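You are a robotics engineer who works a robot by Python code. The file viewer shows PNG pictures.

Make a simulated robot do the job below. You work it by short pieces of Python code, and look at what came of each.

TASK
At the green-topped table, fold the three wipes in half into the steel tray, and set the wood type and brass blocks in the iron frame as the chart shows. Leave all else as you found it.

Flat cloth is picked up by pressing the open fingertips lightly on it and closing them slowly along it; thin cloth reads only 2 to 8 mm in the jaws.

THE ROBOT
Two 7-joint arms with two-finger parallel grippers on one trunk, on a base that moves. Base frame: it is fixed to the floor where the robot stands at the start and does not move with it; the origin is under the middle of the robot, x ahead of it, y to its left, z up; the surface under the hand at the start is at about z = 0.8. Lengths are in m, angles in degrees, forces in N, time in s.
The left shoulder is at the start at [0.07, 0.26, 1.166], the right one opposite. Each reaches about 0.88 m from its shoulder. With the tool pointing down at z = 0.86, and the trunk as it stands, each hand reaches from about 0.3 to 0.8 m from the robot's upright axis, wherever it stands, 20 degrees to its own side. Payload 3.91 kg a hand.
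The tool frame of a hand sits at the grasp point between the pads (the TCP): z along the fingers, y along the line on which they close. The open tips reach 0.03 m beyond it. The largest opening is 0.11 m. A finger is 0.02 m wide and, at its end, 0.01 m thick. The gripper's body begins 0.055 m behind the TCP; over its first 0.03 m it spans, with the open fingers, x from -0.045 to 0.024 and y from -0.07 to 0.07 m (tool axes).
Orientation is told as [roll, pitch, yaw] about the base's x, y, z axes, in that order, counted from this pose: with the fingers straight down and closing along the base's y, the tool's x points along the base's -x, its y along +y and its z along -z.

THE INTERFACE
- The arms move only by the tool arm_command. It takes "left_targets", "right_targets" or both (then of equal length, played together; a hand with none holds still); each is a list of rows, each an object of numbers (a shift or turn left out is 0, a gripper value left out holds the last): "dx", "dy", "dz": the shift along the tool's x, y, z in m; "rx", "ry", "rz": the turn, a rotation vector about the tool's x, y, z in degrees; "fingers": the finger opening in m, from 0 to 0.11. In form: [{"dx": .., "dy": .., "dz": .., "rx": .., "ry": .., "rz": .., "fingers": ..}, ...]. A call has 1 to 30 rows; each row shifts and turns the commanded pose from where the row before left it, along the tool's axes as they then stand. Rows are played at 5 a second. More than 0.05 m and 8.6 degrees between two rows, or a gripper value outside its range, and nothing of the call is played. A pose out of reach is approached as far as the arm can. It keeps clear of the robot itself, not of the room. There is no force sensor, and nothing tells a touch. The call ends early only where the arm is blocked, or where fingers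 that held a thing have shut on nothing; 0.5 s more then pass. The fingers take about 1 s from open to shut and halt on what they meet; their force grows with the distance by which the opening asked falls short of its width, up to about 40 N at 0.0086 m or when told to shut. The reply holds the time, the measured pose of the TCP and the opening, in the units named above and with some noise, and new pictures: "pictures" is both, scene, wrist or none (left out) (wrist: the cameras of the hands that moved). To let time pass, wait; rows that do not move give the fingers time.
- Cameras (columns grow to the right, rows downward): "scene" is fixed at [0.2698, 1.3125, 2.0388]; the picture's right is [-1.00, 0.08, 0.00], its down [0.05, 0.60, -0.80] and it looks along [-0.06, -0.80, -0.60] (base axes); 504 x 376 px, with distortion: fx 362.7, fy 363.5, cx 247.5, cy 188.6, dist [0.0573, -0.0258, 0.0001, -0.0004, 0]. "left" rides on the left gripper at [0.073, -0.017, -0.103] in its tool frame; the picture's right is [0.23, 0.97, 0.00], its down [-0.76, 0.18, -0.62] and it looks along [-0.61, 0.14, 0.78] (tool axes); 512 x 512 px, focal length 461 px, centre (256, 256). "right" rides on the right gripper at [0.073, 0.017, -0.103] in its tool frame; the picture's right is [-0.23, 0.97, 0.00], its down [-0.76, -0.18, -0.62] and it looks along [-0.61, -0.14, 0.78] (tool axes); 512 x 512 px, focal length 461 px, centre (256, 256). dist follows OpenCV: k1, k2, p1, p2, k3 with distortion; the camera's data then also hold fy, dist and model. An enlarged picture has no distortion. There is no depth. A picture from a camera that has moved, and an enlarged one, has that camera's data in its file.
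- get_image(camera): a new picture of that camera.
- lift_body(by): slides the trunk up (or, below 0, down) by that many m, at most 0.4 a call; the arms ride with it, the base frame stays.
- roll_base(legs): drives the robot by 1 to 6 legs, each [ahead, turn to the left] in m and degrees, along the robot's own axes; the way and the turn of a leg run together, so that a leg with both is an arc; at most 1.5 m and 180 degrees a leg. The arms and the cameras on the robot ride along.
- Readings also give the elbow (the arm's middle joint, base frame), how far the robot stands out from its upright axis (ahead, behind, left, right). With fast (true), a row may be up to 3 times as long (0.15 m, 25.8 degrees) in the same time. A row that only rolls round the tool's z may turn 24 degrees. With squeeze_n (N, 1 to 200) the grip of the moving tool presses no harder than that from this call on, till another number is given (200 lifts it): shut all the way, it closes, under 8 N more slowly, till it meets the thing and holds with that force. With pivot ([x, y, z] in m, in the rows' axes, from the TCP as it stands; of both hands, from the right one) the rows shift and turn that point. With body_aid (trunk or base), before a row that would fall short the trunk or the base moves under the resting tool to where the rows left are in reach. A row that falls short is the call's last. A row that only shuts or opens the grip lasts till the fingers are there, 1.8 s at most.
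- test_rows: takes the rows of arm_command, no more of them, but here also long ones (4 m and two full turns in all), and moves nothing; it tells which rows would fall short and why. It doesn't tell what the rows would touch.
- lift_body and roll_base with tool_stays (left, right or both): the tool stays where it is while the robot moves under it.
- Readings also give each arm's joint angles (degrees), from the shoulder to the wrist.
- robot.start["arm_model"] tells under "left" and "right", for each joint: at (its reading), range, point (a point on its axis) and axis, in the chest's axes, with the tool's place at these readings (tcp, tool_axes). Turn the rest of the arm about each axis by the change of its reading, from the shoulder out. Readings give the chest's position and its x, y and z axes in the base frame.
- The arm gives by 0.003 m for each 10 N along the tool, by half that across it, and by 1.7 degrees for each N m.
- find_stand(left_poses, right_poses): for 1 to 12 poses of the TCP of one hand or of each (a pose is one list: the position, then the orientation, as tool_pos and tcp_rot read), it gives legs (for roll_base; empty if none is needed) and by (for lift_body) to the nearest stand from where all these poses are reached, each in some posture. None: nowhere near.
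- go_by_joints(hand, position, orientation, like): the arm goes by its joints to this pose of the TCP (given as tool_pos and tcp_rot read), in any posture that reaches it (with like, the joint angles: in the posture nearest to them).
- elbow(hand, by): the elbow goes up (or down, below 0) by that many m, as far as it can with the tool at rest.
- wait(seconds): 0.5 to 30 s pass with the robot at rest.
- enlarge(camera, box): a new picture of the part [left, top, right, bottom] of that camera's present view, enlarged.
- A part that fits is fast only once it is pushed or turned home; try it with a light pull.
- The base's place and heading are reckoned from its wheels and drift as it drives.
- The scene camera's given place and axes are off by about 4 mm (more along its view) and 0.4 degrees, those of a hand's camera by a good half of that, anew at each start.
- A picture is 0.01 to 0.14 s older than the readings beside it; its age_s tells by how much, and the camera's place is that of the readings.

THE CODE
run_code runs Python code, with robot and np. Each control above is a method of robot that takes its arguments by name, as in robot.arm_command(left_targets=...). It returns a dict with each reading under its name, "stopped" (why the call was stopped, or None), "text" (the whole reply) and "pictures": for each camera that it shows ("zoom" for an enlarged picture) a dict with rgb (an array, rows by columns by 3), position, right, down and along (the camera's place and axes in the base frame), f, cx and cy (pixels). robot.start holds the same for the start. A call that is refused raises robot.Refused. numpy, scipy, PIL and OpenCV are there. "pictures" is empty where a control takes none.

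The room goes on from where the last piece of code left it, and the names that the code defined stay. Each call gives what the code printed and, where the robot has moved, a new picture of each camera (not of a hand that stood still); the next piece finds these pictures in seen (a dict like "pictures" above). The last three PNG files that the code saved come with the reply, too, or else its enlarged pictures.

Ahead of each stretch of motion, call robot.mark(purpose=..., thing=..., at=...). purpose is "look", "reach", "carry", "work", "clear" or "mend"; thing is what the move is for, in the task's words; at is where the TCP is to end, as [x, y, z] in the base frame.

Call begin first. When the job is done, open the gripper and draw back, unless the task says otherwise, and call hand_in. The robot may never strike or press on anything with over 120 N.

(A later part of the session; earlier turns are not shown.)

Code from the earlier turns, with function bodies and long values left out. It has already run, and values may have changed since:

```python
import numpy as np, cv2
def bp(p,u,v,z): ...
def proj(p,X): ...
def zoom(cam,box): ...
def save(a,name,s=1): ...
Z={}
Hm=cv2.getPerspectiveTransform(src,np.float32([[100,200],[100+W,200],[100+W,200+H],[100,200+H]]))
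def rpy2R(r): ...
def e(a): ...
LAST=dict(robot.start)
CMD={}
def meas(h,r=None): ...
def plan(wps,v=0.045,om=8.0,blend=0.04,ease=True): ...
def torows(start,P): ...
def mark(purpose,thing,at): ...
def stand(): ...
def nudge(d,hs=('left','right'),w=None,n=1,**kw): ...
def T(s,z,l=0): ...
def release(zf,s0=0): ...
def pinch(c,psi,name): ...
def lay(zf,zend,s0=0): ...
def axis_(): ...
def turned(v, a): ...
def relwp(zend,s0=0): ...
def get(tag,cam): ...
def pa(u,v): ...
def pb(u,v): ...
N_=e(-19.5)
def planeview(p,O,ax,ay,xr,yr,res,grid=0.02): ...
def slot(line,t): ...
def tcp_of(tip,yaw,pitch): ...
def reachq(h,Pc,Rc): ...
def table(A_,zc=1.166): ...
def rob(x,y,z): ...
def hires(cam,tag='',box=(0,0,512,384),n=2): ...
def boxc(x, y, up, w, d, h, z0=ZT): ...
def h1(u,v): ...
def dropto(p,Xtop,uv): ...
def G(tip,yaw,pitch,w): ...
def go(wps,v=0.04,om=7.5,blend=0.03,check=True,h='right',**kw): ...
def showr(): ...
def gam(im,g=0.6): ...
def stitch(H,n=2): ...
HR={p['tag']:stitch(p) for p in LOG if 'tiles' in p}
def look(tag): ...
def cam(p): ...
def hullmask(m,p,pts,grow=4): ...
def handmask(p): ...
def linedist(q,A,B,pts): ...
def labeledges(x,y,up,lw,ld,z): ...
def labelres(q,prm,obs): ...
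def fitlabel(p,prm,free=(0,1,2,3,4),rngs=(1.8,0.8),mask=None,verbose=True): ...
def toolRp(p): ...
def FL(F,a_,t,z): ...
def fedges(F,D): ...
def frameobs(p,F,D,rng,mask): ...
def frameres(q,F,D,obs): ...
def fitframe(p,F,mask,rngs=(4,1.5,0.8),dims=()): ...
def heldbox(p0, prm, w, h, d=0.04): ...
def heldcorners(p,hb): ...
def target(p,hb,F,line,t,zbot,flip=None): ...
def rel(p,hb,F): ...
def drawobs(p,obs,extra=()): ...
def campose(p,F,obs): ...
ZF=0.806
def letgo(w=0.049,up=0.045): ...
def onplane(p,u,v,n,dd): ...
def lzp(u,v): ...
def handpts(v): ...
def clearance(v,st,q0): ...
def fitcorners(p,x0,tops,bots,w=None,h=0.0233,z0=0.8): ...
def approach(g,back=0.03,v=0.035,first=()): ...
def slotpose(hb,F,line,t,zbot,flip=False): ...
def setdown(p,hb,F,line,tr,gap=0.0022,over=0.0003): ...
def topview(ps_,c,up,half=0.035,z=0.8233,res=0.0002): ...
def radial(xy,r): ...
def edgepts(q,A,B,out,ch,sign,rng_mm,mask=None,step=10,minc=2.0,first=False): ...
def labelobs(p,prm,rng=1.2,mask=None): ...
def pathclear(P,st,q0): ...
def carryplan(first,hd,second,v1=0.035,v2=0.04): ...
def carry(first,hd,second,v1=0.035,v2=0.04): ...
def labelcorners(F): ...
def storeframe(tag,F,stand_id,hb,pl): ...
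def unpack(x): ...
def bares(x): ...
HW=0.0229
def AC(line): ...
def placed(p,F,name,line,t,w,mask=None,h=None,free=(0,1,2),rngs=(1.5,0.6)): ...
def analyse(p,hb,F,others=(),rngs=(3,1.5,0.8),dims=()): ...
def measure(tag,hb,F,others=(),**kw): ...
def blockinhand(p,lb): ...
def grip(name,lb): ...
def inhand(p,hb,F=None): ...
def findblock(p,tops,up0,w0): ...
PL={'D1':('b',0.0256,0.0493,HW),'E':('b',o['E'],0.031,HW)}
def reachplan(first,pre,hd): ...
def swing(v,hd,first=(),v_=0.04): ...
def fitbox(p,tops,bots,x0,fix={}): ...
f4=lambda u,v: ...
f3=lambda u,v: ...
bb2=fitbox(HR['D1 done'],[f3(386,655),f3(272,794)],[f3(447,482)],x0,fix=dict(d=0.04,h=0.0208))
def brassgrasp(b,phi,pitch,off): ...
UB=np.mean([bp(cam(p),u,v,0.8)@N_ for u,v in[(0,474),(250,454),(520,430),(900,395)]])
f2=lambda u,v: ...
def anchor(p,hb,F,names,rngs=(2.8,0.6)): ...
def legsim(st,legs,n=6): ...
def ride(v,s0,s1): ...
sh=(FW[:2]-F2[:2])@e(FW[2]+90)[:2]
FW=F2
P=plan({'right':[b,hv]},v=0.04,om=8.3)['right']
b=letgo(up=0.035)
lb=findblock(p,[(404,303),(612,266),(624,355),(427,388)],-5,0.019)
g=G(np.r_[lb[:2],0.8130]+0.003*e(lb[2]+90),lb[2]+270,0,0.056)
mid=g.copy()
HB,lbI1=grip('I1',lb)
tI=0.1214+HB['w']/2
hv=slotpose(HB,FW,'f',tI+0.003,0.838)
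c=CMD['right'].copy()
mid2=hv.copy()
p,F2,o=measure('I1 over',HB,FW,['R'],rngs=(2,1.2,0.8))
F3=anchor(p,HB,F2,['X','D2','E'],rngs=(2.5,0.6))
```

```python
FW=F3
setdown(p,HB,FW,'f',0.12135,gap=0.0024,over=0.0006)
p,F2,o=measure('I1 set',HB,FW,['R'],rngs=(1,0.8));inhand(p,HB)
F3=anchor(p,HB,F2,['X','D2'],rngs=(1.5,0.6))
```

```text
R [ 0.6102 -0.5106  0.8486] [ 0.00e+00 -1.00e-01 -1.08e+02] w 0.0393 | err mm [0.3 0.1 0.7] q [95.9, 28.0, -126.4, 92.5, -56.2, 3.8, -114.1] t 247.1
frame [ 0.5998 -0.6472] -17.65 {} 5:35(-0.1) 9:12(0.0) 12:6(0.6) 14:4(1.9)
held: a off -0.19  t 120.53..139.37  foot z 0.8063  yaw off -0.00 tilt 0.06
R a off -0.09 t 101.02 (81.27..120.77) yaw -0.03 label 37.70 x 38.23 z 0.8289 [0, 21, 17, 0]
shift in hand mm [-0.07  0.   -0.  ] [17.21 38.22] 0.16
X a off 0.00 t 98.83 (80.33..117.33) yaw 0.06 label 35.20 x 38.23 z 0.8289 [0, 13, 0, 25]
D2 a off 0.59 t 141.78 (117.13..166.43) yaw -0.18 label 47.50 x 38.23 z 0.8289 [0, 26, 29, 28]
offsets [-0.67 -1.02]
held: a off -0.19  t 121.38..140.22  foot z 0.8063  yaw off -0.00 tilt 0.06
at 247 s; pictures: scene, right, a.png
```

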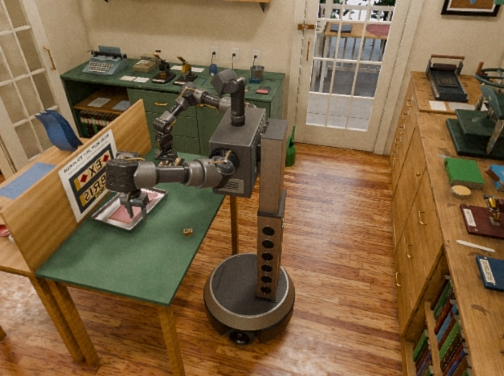

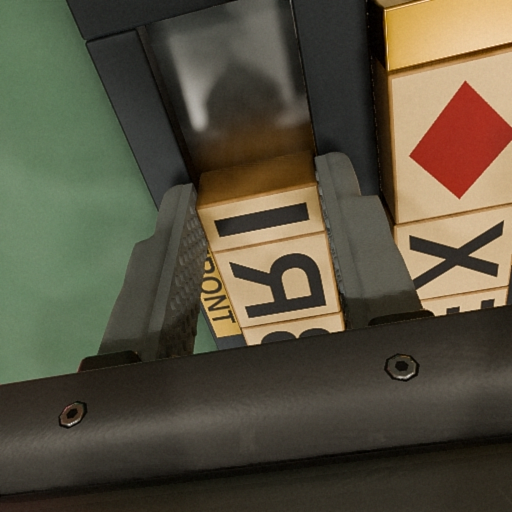

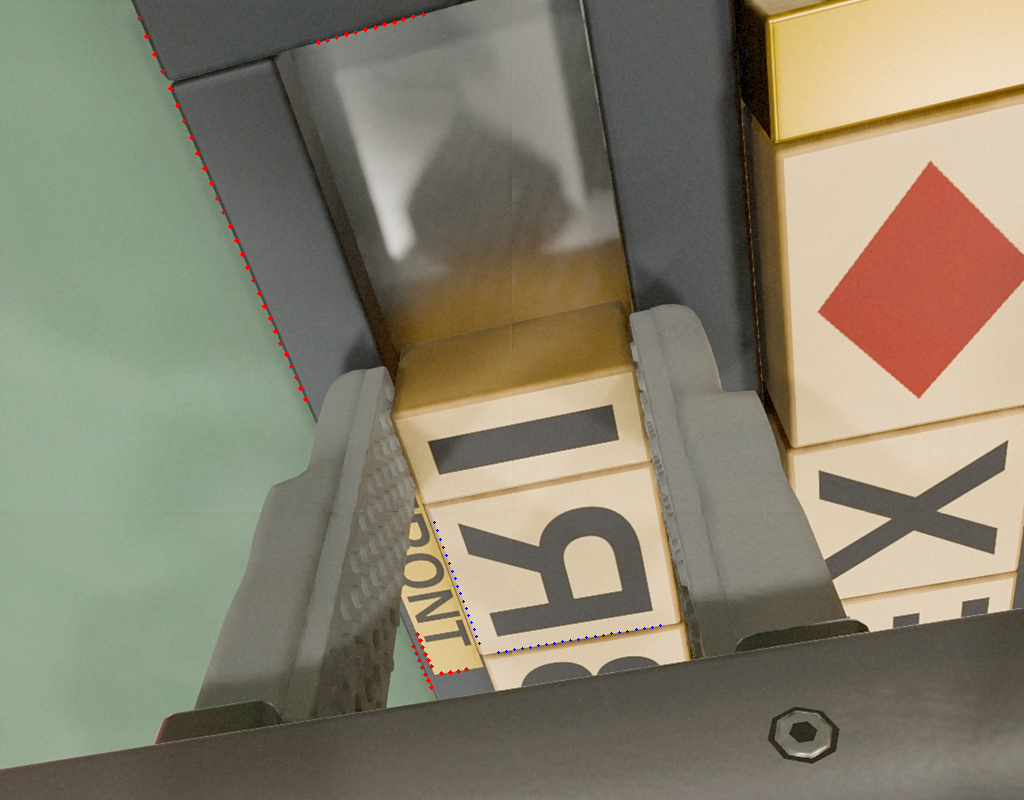

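```python
PL['I1']=('f',0.1308,0.019,HW);FW=F3
pre=G([0.470,0.020,0.858],274,0,0.056)
b=CMD['right'].copy();b[2]+=0.04;b[6]=0.049
if reachplan([b],pre,20)>0.03:
    mark('clear','second I block',b);b=letgo(up=0.04)
    mark('reach','S block',[0.47,0.02,0.843])
    swing(pre,20,first=[b])
    p=look('S pre');save(p['rgb'][:800],'a.png')
```

```text
rows 13 1 clear [0.179 0.173 0.177 9.   ] [0.4   0.397 0.39  9.   ] [0.484 0.482 0.478 9.   ] q [  94.   -9. -110.  116.  -69.   -6.  -41.] [  94.   -9. -111.  116.  -69.   -6.  -41.] err 0.0001 0.0
R [0.4697 0.0212 0.8876] [  0.1   0.1 -85.8] w 0.0552 | err mm [0. 0. 0.] q [94.4, -9.2, -111.5, 116.2, -68.1, -5.8, -40.6] t 252.9
base [ 0.1631 -0.1096 20.2362  1.2269]
at 253 s; pictures: scene, right, left, a.png
```

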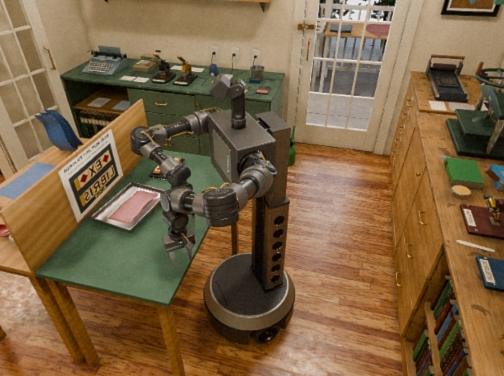

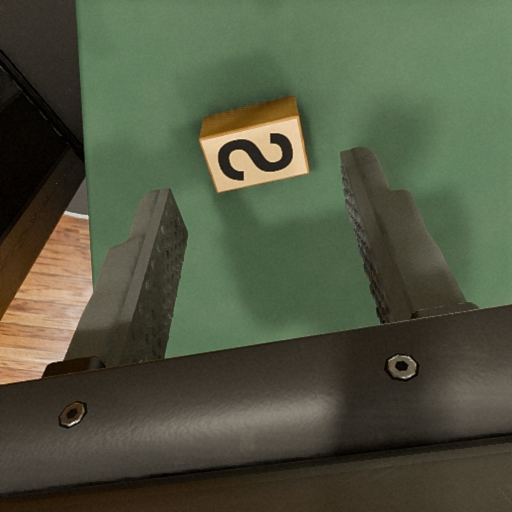

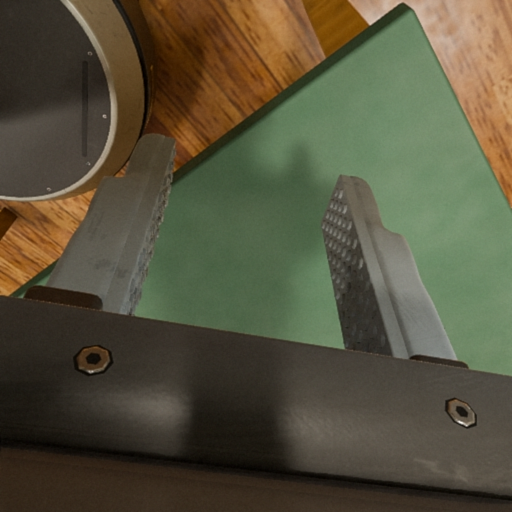

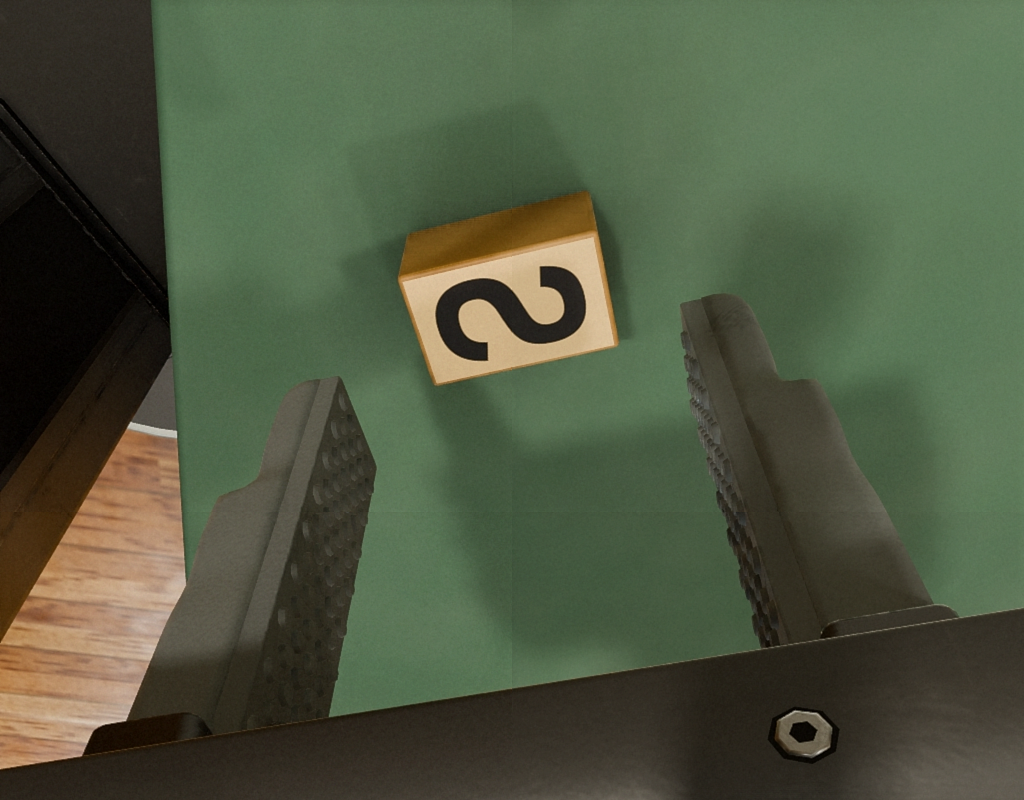

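```python
lb=findblock(p,[(398,278),(598,230),(619,347),(436,386)],4,0.0255)
zx=dict(zoom('right',[190,85,320,215]));zx['cx']-=.5;zx['cy']-=.5
v=planeview(cam(zx),np.r_[lb[:2],0.8229],-e(lb[2]+90),e(lb[2]),(-.015,.015),(-.022,.022),0.00008,0)
ch=cv2.warpPerspective(Z['b']['rgb'],Hm,(1100,850),flags=cv2.INTER_CUBIC)[513:697,225:350]
ch=cv2.resize(ch,(v.shape[1],v.shape[0]),interpolation=cv2.INTER_CUBIC)
save(np.hstack([v,ch,v[::-1,::-1]]),'a.png')
```

```text
corners [0.4687 0.0184 4.9733 0.0253] [-0.6 -0.2  0.4  0.3  1.7 -0.6 -1.5  0.8]
label [0.4684 0.0183] 4.95 [ 23.57  38.19 822.9 ] n [12, 20, 11, 21] med px 0.04
at 253 s; pictures: a.png
```

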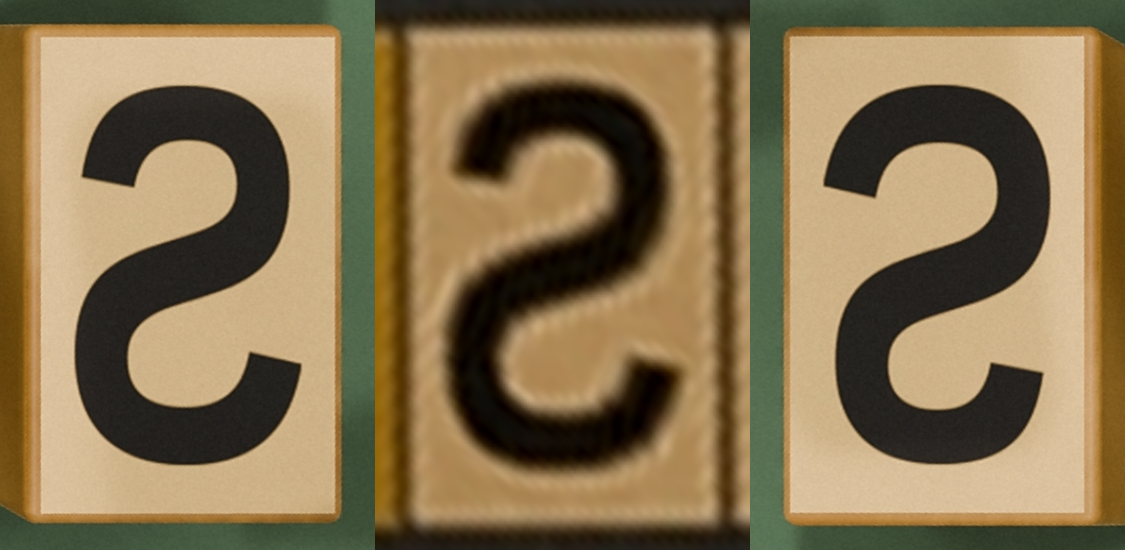

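```python
g=G(np.r_[lb[:2],0.8134]+0.001*e(lb[2]+90),lb[2]+270,0,0.056)
mid=g.copy();mid[2]+=0.02
go([mid,g],v=[0.018,0.012],blend=0.008);showr()
HB,lbS=grip('S',lb)
assert 0.038<meas('right')[6]<0.041 and abs(HB['c'][1])<0.0005
tS=0.1403+HB['w']/2
hv=slotpose(HB,FW,'f',tS+0.0035,0.840);print(hv)
c=CMD['right'].copy();c[2]+=0.035
c2=c.copy();c2[2]+=0.018;c2[:2]=axis_()[:2]+0.41*e(8)[:2];c2[5]+=2
mid2=hv.copy();mid2[2]+=0.01;mid2[:2]+=0.018*e(FW[2]+125)[:2]
first,second=[c,c2],[mid2,hv]
if carryplan(first,-8,second)>0.03:
    mark('carry','S block',slotpose(HB,FW,'f',tS,ZF))
    carry(first,-8,second,v1=[0.02,0.035],v2=[0.04,0.018])
    p,F2,o=measure('S over',HB,FW,['R'],rngs=(4,2,0.8));inhand(p,HB)
    F3=anchor(p,HB,F2,['X','D2','R'],rngs=(2.5,0.6))
```

```text
R [0.4682 0.0195 0.8436] [  0.1   0.  -85.2] w 0.0552 | err mm [-0.1  0.2  0.2] q [89.0, -9.7, -115.8, 112.3, -66.5, -10.5, -44.5] t 254.3
R [0.468  0.0196 0.8436] [  0.   -0.1 -85.2] w 0.0393 | err mm [-0.3  0.3  0.2] q [88.9, -9.8, -115.8, 112.2, -66.5, -10.4, -44.5] t 256.2
label [0.4683 0.018 ] 5.09 [ 23.61  38.23 823.32] n [13, 24, 13, 27] med px 0.04
in hand [-0.9   0.04 20.01] w 25.41
[ 6.17743192e-01 -4.88660200e-01  8.82912555e-01  6.08324008e-02
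  5.16701487e-02  2.52094751e+02  0.00000000e+00]
rows 6 8 clear [0.367 0.365 0.36  0.276] [0.325 0.318 0.312 9.   ] [0.179 0.173 0.173 9.   ] q [  97.    9. -115.  119.  -65.   -5.  -60.] [ 100.   39. -124.  104.  -61.    1. -107.] err 0.0 0.0
R [ 0.6177 -0.4893  0.8827] [ 0.00e+00 -1.00e-01 -1.08e+02] w 0.0393 | err mm [-0.  -0.6 -0.2] q [99.5, 38.3, -124.1, 103.1, -61.1, 1.1, -107.4] t 262.8
frame [ 0.5983 -0.6483] -17.84 {} 0:9(2.9) 4:20(0.1) 5:36(-0.1) 6:7(-0.3) 9:18(0.1) 12:13(0.9) 14:4(1.7)
held: a off 1.20  t 143.04..168.46  foot z 0.8396  yaw off 0.11 tilt 0.07
R a off -0.05 t 101.11 (81.36..120.86) yaw -0.04 label 37.70 x 38.23 z 0.8289 [14, 17, 13, 0]
shift in hand mm [ 0.05 -0.   -0.  ] [23.54 38.23] 0.02
X a off -0.43 t 98.93 (80.43..117.43) yaw -0.09 label 35.20 x 38.23 z 0.8289 [14, 5, 0, 15]
D2 a off 0.49 t 141.84 (117.19..166.49) yaw -0.22 label 47.50 x 38.23 z 0.8289 [25, 16, 11, 25]
R a off -0.05 t 101.11 (81.36..120.86) yaw -0.04 label 37.70 x 38.23 z 0.8289 [14, 17, 13, 0]
offsets [-0.57 -0.96 -0.49]
held: a off 1.20  t 143.62..169.03  foot z 0.8396  yaw off 0.11 tilt 0.07
at 263 s; pictures: scene, right, left, a.png
```

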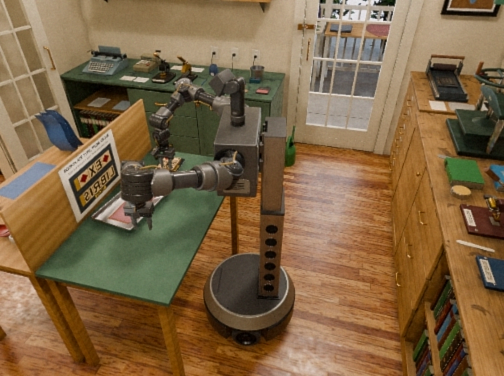

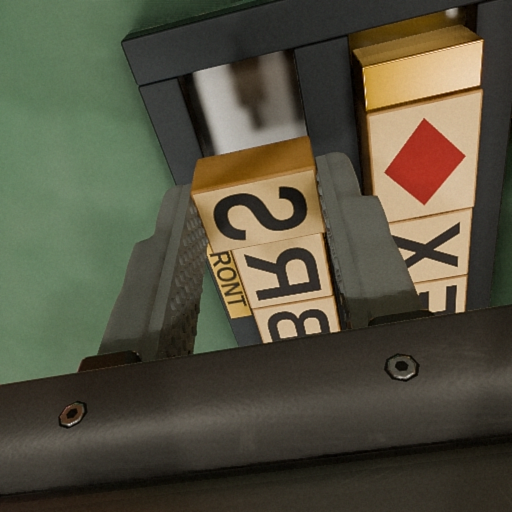

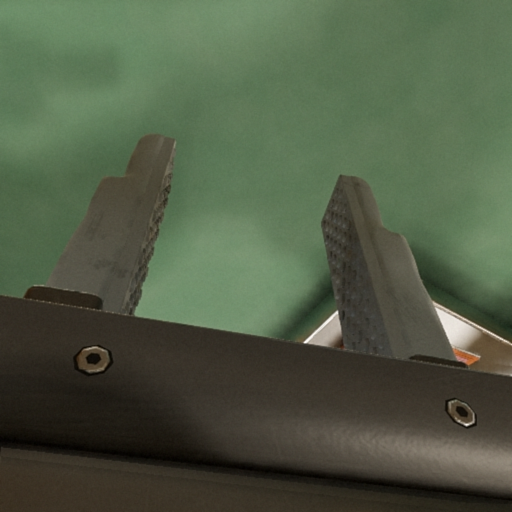

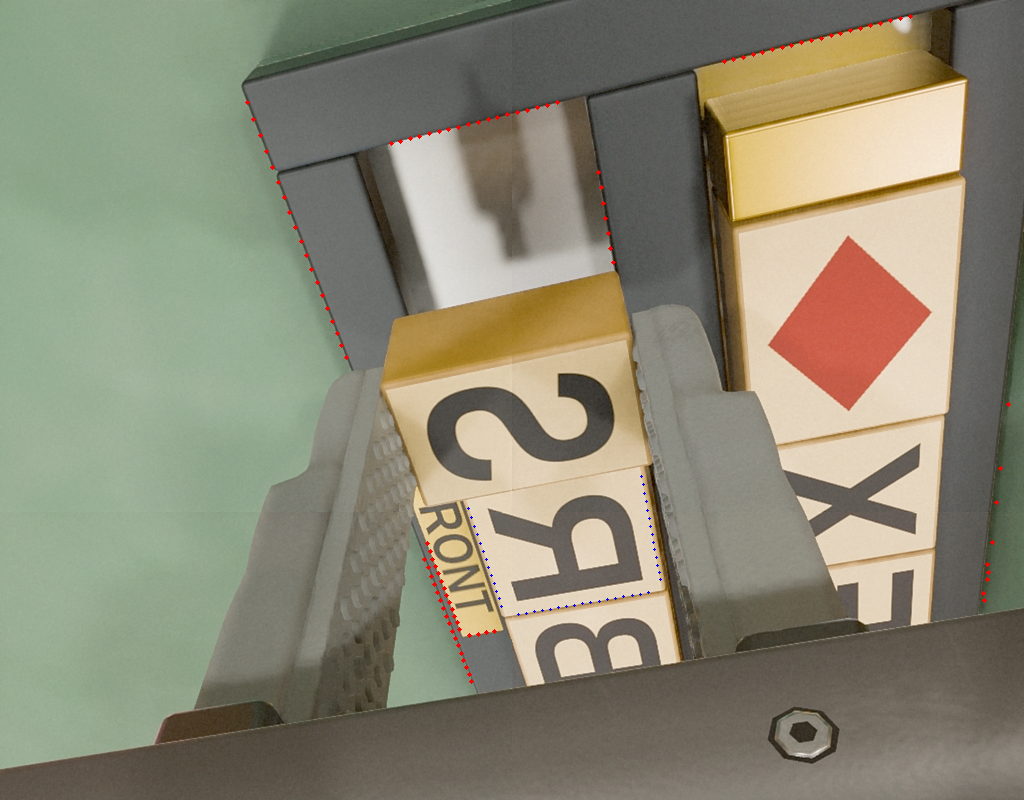

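```python
FW=F3
setdown(p,HB,FW,'f',0.1403,gap=0.0024,over=0.0006)
p,F2,o=measure('S set',HB,FW,['R','I1'],rngs=(1,0.8));inhand(p,HB)
F3=anchor(p,HB,F2,['X','D2','R'],rngs=(1.5,0.6))
# the last brass block, from the picture taken at the first I
pI=HR['I2 grip'];print(fitbox(pI,[(107,753)],[(152,688)],bb2,fix=dict(d=0.04,h=0.0206,w=0.016,up=bb2[2])),bb2)
```

```text
R [ 0.6158 -0.4921  0.849 ] [ 0.00e+00 -1.00e-01 -1.08e+02] w 0.0393 | err mm [ 0.4 -0.1  0.3] q [93.7, 38.7, -122.0, 100.1, -60.3, -2.2, -110.2] t 265.1
frame [ 0.5983 -0.6485] -17.87 {} 4:24(0.1) 5:24(-0.1) 9:20(0.2) 12:8(1.0)
held: a off 0.18  t 139.98..165.39  foot z 0.8060  yaw off 0.13 tilt 0.03
R a off -0.02 t 100.83 (81.08..120.58) yaw -0.02 label 37.70 x 38.23 z 0.8289 [6, 0, 10, 22]
I1 a off 0.03 t 130.11 (120.61..139.61) yaw 0.05 label 17.20 x 38.23 z 0.8289 [0, 22, 8, 24]
shift in hand mm [-0.14 -0.01 -0.  ] [23.92 38.23] -0.01
X a off -0.34 t 98.80 (80.30..117.30) yaw -0.08 label 35.20 x 38.23 z 0.8289 [8, 0, 0, 17]
D2 a off 0.71 t 141.79 (117.14..166.44) yaw 0.06 label 47.50 x 38.23 z 0.8289 [0, 19, 11, 27]
R a off -0.02 t 100.83 (81.08..120.58) yaw -0.02 label 37.70 x 38.23 z 0.8289 [6, 0, 10, 22]
offsets [-0.7  -1.01 -0.77]
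held: a off 0.18  t 140.75..166.16  foot z 0.8060  yaw off 0.13 tilt 0.03
box [ 7.1170e-01 -6.8670e-01 -7.6477e+01  1.6000e-02  4.0000e-02  2.0600e-02] rms px 6.12
[ 7.11705768e-01 -6.86663406e-01 -7.64769672e+01  1.60000000e-02
  4.00000000e-02  2.06000000e-02] [ 7.10119287e-01 -6.85196232e-01 -7.64769672e+01  1.51502905e-02
  4.00000000e-02  2.08000000e-02]
at 265 s; pictures: scene, right, a.png
```

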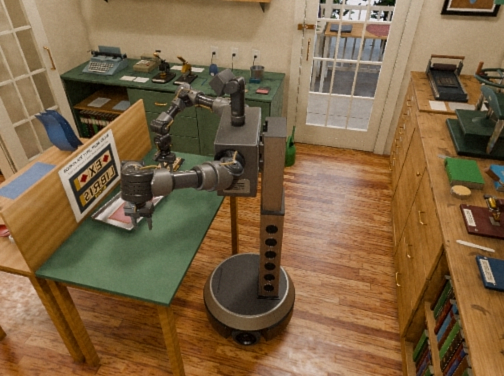

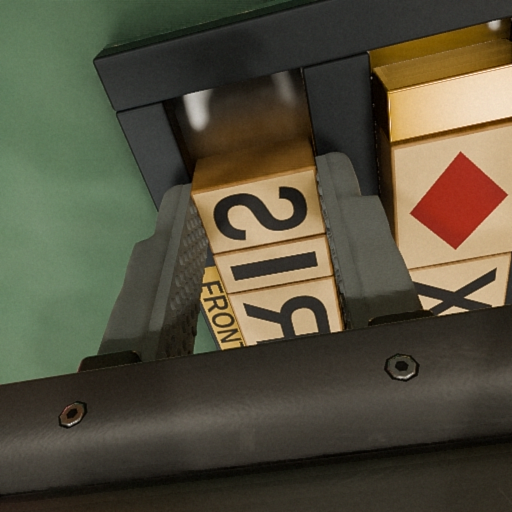

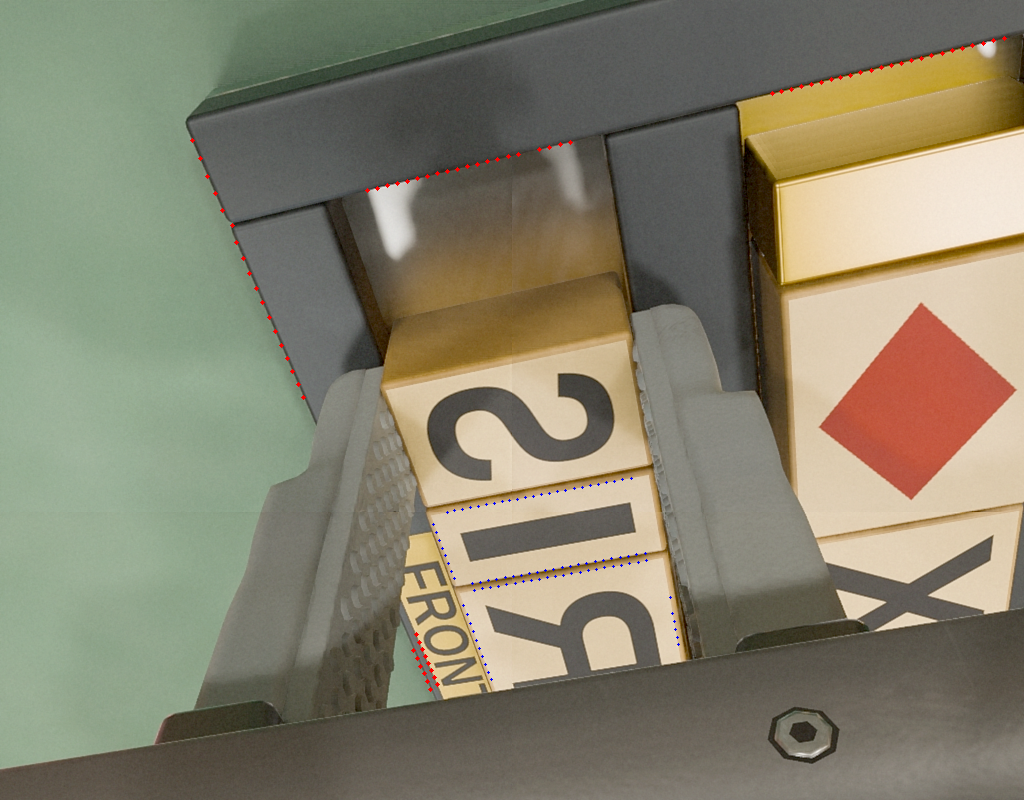

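```python
PL['S']=('f',0.1534,0.0254,HW);FW=F3
bb2=np.array([0.712,-0.686,-76.5,0.016,0.04,0.0206])
def brassg2(b): return G(np.r_[b[:2],0.8152]+0.006*e(b[2]+90),b[2]+270,22,0.056)
g=brassg2(bb2);print(clearance(g,stand(),LAST['right_joint angles']))
hv=g.copy();hv[:3]-=0.04*rpy2R(g[3:6])[:,2]
b=CMD['right'].copy();b[2]+=0.036;b[6]=0.049
P=plan({'right':[b,hv]},v=0.035,om=8.3,blend=0.02)['right'];c=pathclear(P,stand(),LAST['right_joint angles']);print(c)
print(robot.test_rows(right_targets=torows(CMD['right'],plan({'right':[b,hv,g]},v=0.035,om=8.3,blend=0.02)['right']))['text'])
if c[0].min()>0.012:
    mark('clear','S block',b);b=letgo(up=0.035)
    mark('reach','second brass block',g);go([b,hv],v=[0.02,0.035],om=8.3,blend=0.02);showr()
    p=look('br2 pre');save(gam(p['rgb'][150:550,300:750]),'a.png',2)
```

```text
(array([0.017, 0.082, 0.11 , 0.306]), array([  84.,   53., -113.,   69.,  -41.,    7.,  -91.]), np.float64(0.0))
(array([0.029, 0.094, 0.122, 0.319]), array([  90.,   57., -113.,   76.,  -45.,    6.,  -90.]), np.float64(0.0001))
every row is in reach
R [ 0.6926 -0.6915  0.8793] [  -0.3   22.1 -166.9] w 0.0552 | err mm [ 0.3 -0.8 -0.8] q [89.1, 57.6, -112.6, 75.5, -44.9, 6.0, -90.1] t 268.1
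at 268 s; pictures: scene, right, a.png
```

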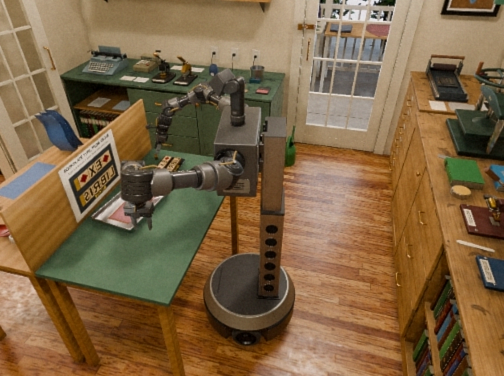

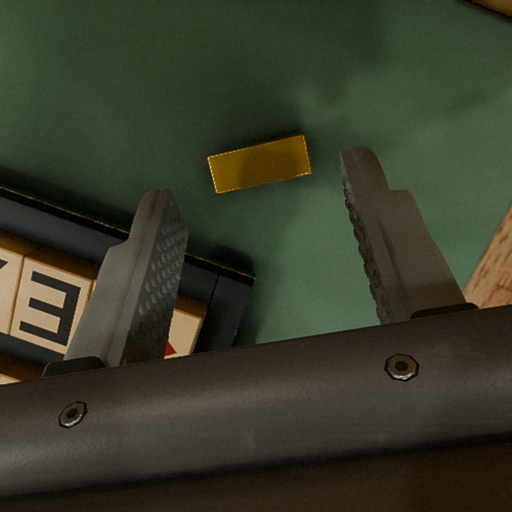

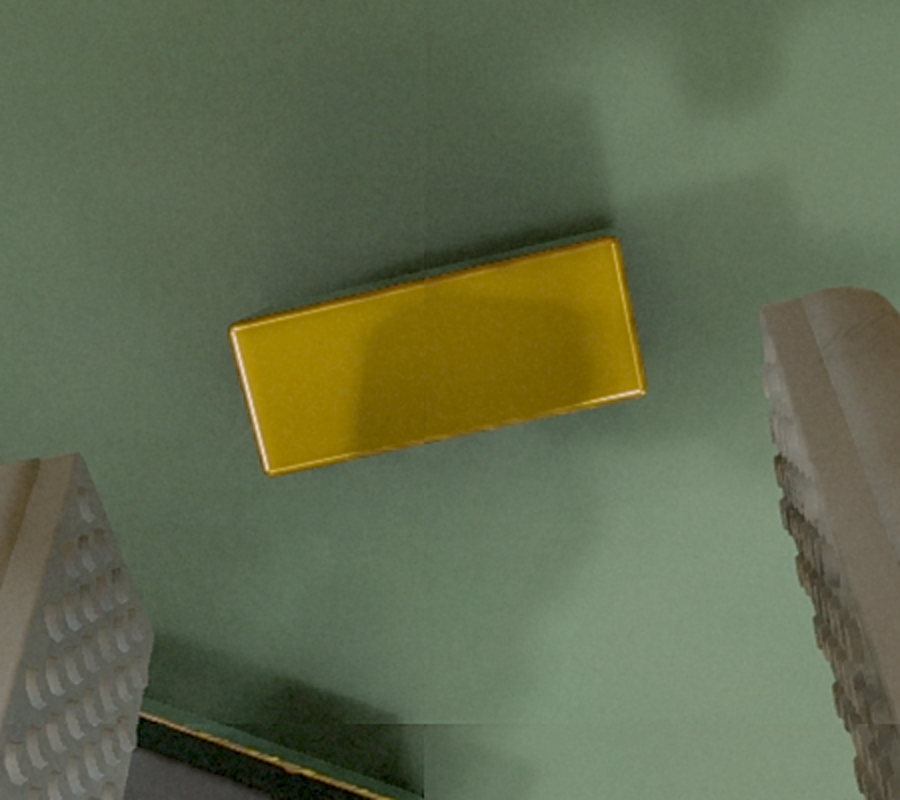

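```python
bb2=fitbox(p,[f2(227,325),f2(617,233),f2(648,396),f2(265,478)],[],bb2,fix=dict(h=0.0204))
print('board',[round(bp(cam(p),u,v,0.8)@N_,4) for u,v in[(940,3),(1020,36)]],UB)
pS=HR['S over'];FS=pS['F']
for u,v in[(724,134),(969,77),(962,174),(733,223)]:
    d=bp(cam(pS),u,v,ZF+0.0204)-np.r_[FS[:2],0];print(round(d@e(FS[2])*1000,2),round(d@e(FS[2]+90)*1000,2))
g=brassg2(bb2);print(g,clearance(g,stand(),LAST['right_joint angles']))
```

```text
box [ 7.10900e-01 -6.86600e-01 -7.59072e+01  1.59000e-02  3.98000e-02
  2.04000e-02] rms px 0.29
board [np.float64(0.9852), np.float64(0.9851)] 0.9819479695535405
11.96 182.41
51.64 182.3
51.58 166.25
12.16 166.57
[ 7.05850543e-01 -6.87859918e-01  8.43015516e-01  0.00000000e+00
  2.20000000e+01  1.94092793e+02  5.60000000e-02] (array([0.017, 0.082, 0.111, 0.306]), array([  84.,   54., -113.,   70.,  -41.,    7.,  -92.]), np.float64(0.0))
at 268 s; pictures: none, as the robot has not moved
```

```python
g[2]+=0.0008
mid=g.copy();mid[:3]-=0.018*rpy2R(g[3:6])[:,2]
go([mid,g],v=[0.015,0.012],blend=0.008);showr()
nudge(np.zeros(3),hs=['right'],w=0.0,squeeze_n=22);showr()
p=look('br2 grip');save(gam(p['rgb'][150:550,300:750]),'a.png',2)
```

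```text
R [ 0.706  -0.6881  0.8431] [  -0.3   22.1 -165.8] w 0.0552 | err mm [ 0.1 -0.2 -0.7] q [84.1, 53.6, -112.7, 69.2, -40.7, 7.7, -92.0] t 269.6
R [ 0.7063 -0.6882  0.8434] [   0.    22.  -165.7] w 0.0396 | err mm [ 0.4 -0.3 -0.4] q [84.2, 53.5, -112.8, 69.3, -40.9, 7.4, -92.0] t 270.7
at 271 s; pictures: scene, right, a.png
```

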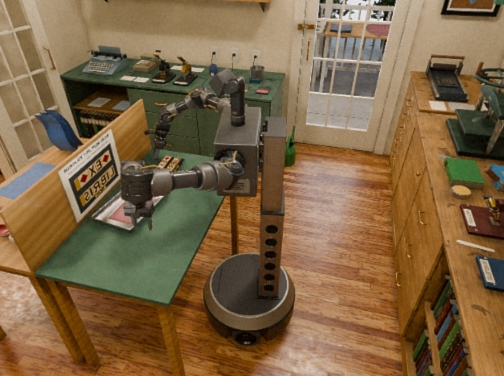

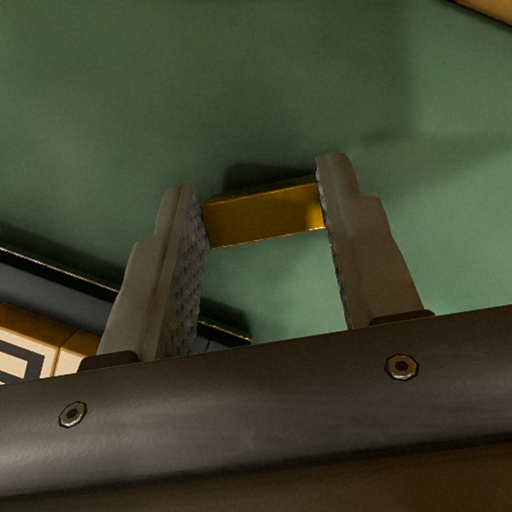

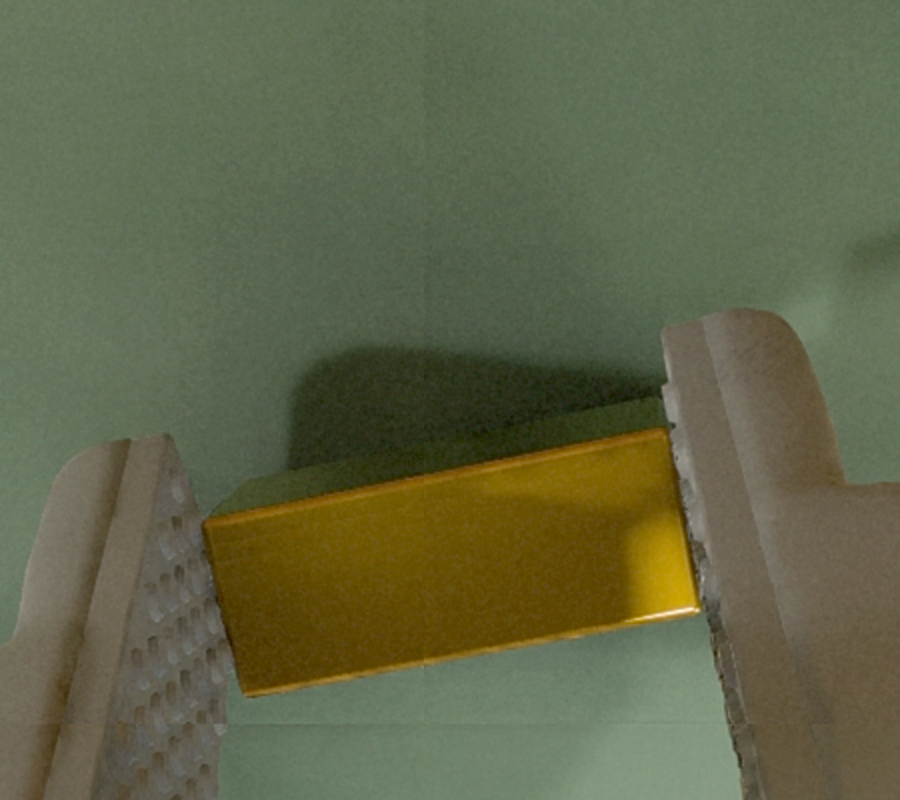

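```python
bg=fitbox(p,[f2(201,519),f2(669,425),f2(701,614),f2(245,699)],[],bb2,fix=dict(h=0.0204))
HB=heldbox(p,np.r_[bg[:3],0,0,0.8205],0.016,0.0205);print((HB['c']*1000).round(2))
def brassshift(p1,p0):
    ch=lambda q:(q['rgb'][355:505,410:645,0].astype(np.float32)-q['rgb'][355:505,410:645,2])
    im=gam(p1['rgb'])
    for u in proj(cam(p1),heldcorners(p1,HB))[:4]: cv2.circle(im,tuple(u.round().astype(int)),2,(255,0,255),-1)
    return im[250:550,300:750]
tb=0.1661+0.008
hv=slotpose(HB,FW,'f',tb+0.004,0.838);print(hv)
mark('carry','second brass block',slotpose(HB,FW,'f',tb,ZF))
c=CMD['right'].copy();c[:3]+=[-0.003,0,0.032]
go([c],v=0.015);showr()
p1=look('br2 up');save(brassshift(p1,p),'a.png',2)
```

```text
box [ 7.11200e-01 -6.88000e-01 -7.57338e+01  1.59000e-02  3.94000e-02
  2.04000e-02] rms px 0.18
[-3.91  0.17 22.87]
[ 6.21593588e-01 -4.74907494e-01  8.81160819e-01 -2.81542676e-02
  2.21172857e+01  2.52158154e+02  0.00000000e+00]
R [ 0.7028 -0.6886  0.8753] [   0.    22.  -165.7] w 0.0396 | err mm [-0.1 -0.7 -0.5] q [88.2, 55.7, -112.1, 73.0, -45.0, 6.7, -91.4] t 271.7
at 272 s; pictures: scene, right, a.png
```

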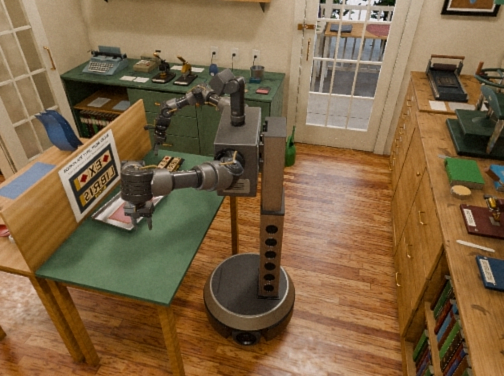

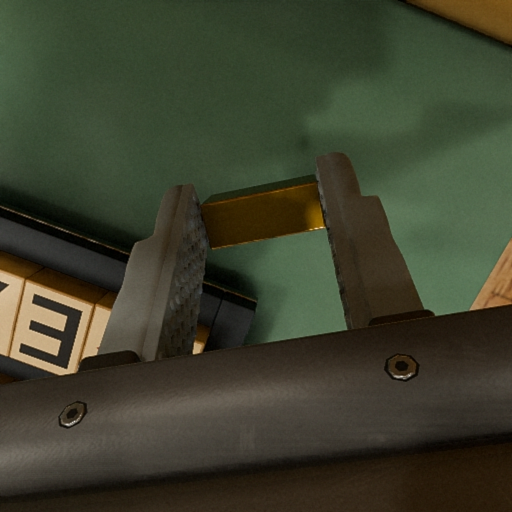

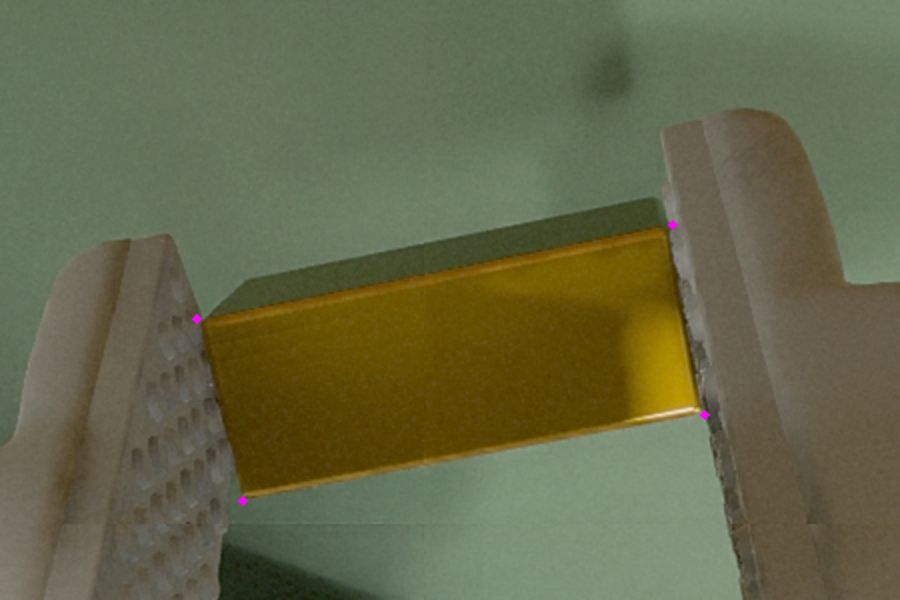

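```python
c=CMD['right'].copy();c[:3]+=[-0.012,0.018,0.018];c[5]+=7
mid2=hv.copy();mid2[2]+=0.01;mid2[:2]-=0.014*e(FW[2]+110)[:2];mid2[5]-=6
go([c,mid2,hv],v=[0.02,0.03,0.015],om=8.3,blend=0.014);showr()
p,F2,o=measure('br2 over',HB,FW,['S'],rngs=(2,1.2,0.8))
F3=anchor(p,HB,F2,['S','D2','R'],rngs=(2.5,0.6))
save(brassshift(p,None),'b.png',2)
```

```text
R [ 0.6219 -0.4756  0.8811] [   0.    22.2 -108. ] w 0.0396 | err mm [ 0.3 -0.7 -0.1] q [92.9, 51.2, -116.8, 103.1, -46.2, 7.3, -119.0] t 274.4
frame [ 0.5985 -0.6486] -17.89 {} 4:17(-0.4) 5:14(-0.1) 9:15(0.4) 11:68(0.1) 12:6(1.0) 15:4(3.0)
held: a off 0.87  t 168.24..184.24  foot z 0.8377  yaw off -0.16 tilt 0.24
S a off 0.14 t 153.06 (140.36..165.76) yaw 0.15 label 23.60 x 38.23 z 0.8289 [10, 20, 10, 0]
S a off 0.14 t 153.06 (140.36..165.76) yaw 0.15 label 23.60 x 38.23 z 0.8289 [10, 20, 10, 0]
D2 a off 0.53 t 142.07 (117.42..166.72) yaw -0.13 label 47.50 x 38.23 z 0.8289 [25, 0, 0, 21]
R a off 0.00 t 101.09 (81.34..120.84) yaw -0.05 label 37.70 x 38.23 z 0.8289 [0, 0, 0, 19]
offsets [-0.34 -0.73 -0.51]
held: a off 0.87  t 168.74..184.74  foot z 0.8377  yaw off -0.16 tilt 0.24
at 274 s; pictures: scene, right, a.png, b.png
```

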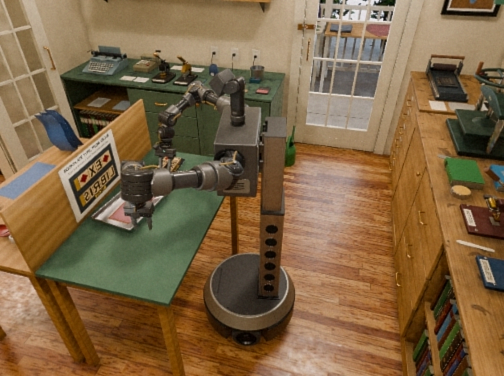

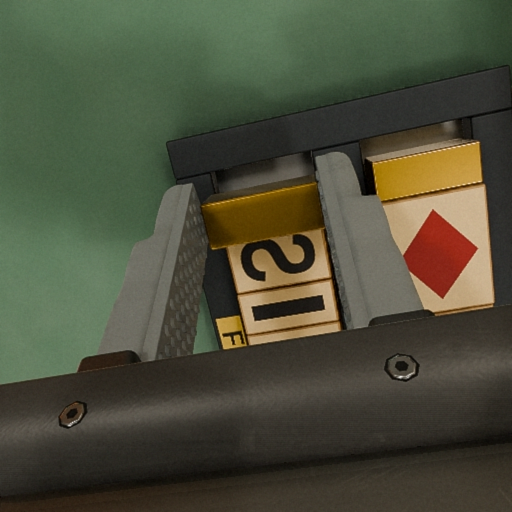

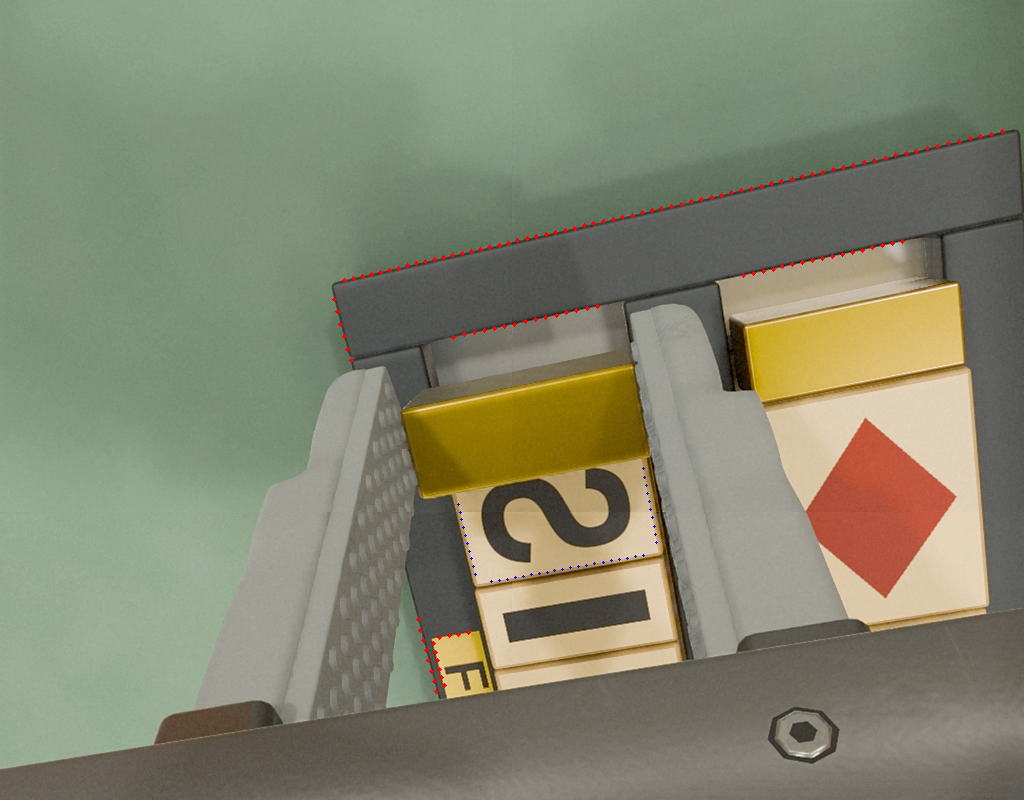

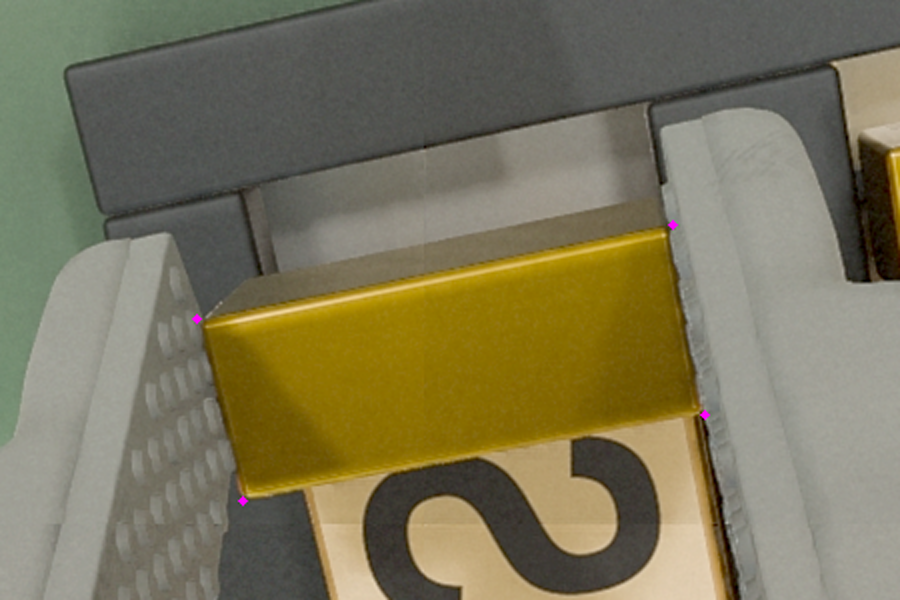

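```python
FW=F2
setdown(p,HB,FW,'f',o['S']+0.0127,gap=0.003,over=0.0005)
p,F2,o=measure('br2 set',HB,FW,['S'],rngs=(1,0.8))
save(brassshift(p,None),'b.png',2)
```

```text
R [ 0.6199 -0.4777  0.8496] [   0.    22.2 -107.5] w 0.0396 | err mm [ 0.  -0.2  0.7] q [88.8, 50.5, -117.4, 100.4, -43.4, 6.2, -121.9] t 276.3
frame [ 0.5983 -0.6486] -17.9 {} 4:20(-0.5) 5:8(-0.1) 9:18(0.5) 11:74(0.2)
held: a off -0.36  t 165.75..181.75  foot z 0.8062  yaw off 0.32 tilt 0.25
S a off 0.23 t 152.63 (139.93..165.33) yaw 0.19 label 23.60 x 38.23 z 0.8289 [0, 24, 14, 25]
at 276 s; pictures: scene, right, a.png, b.png
```

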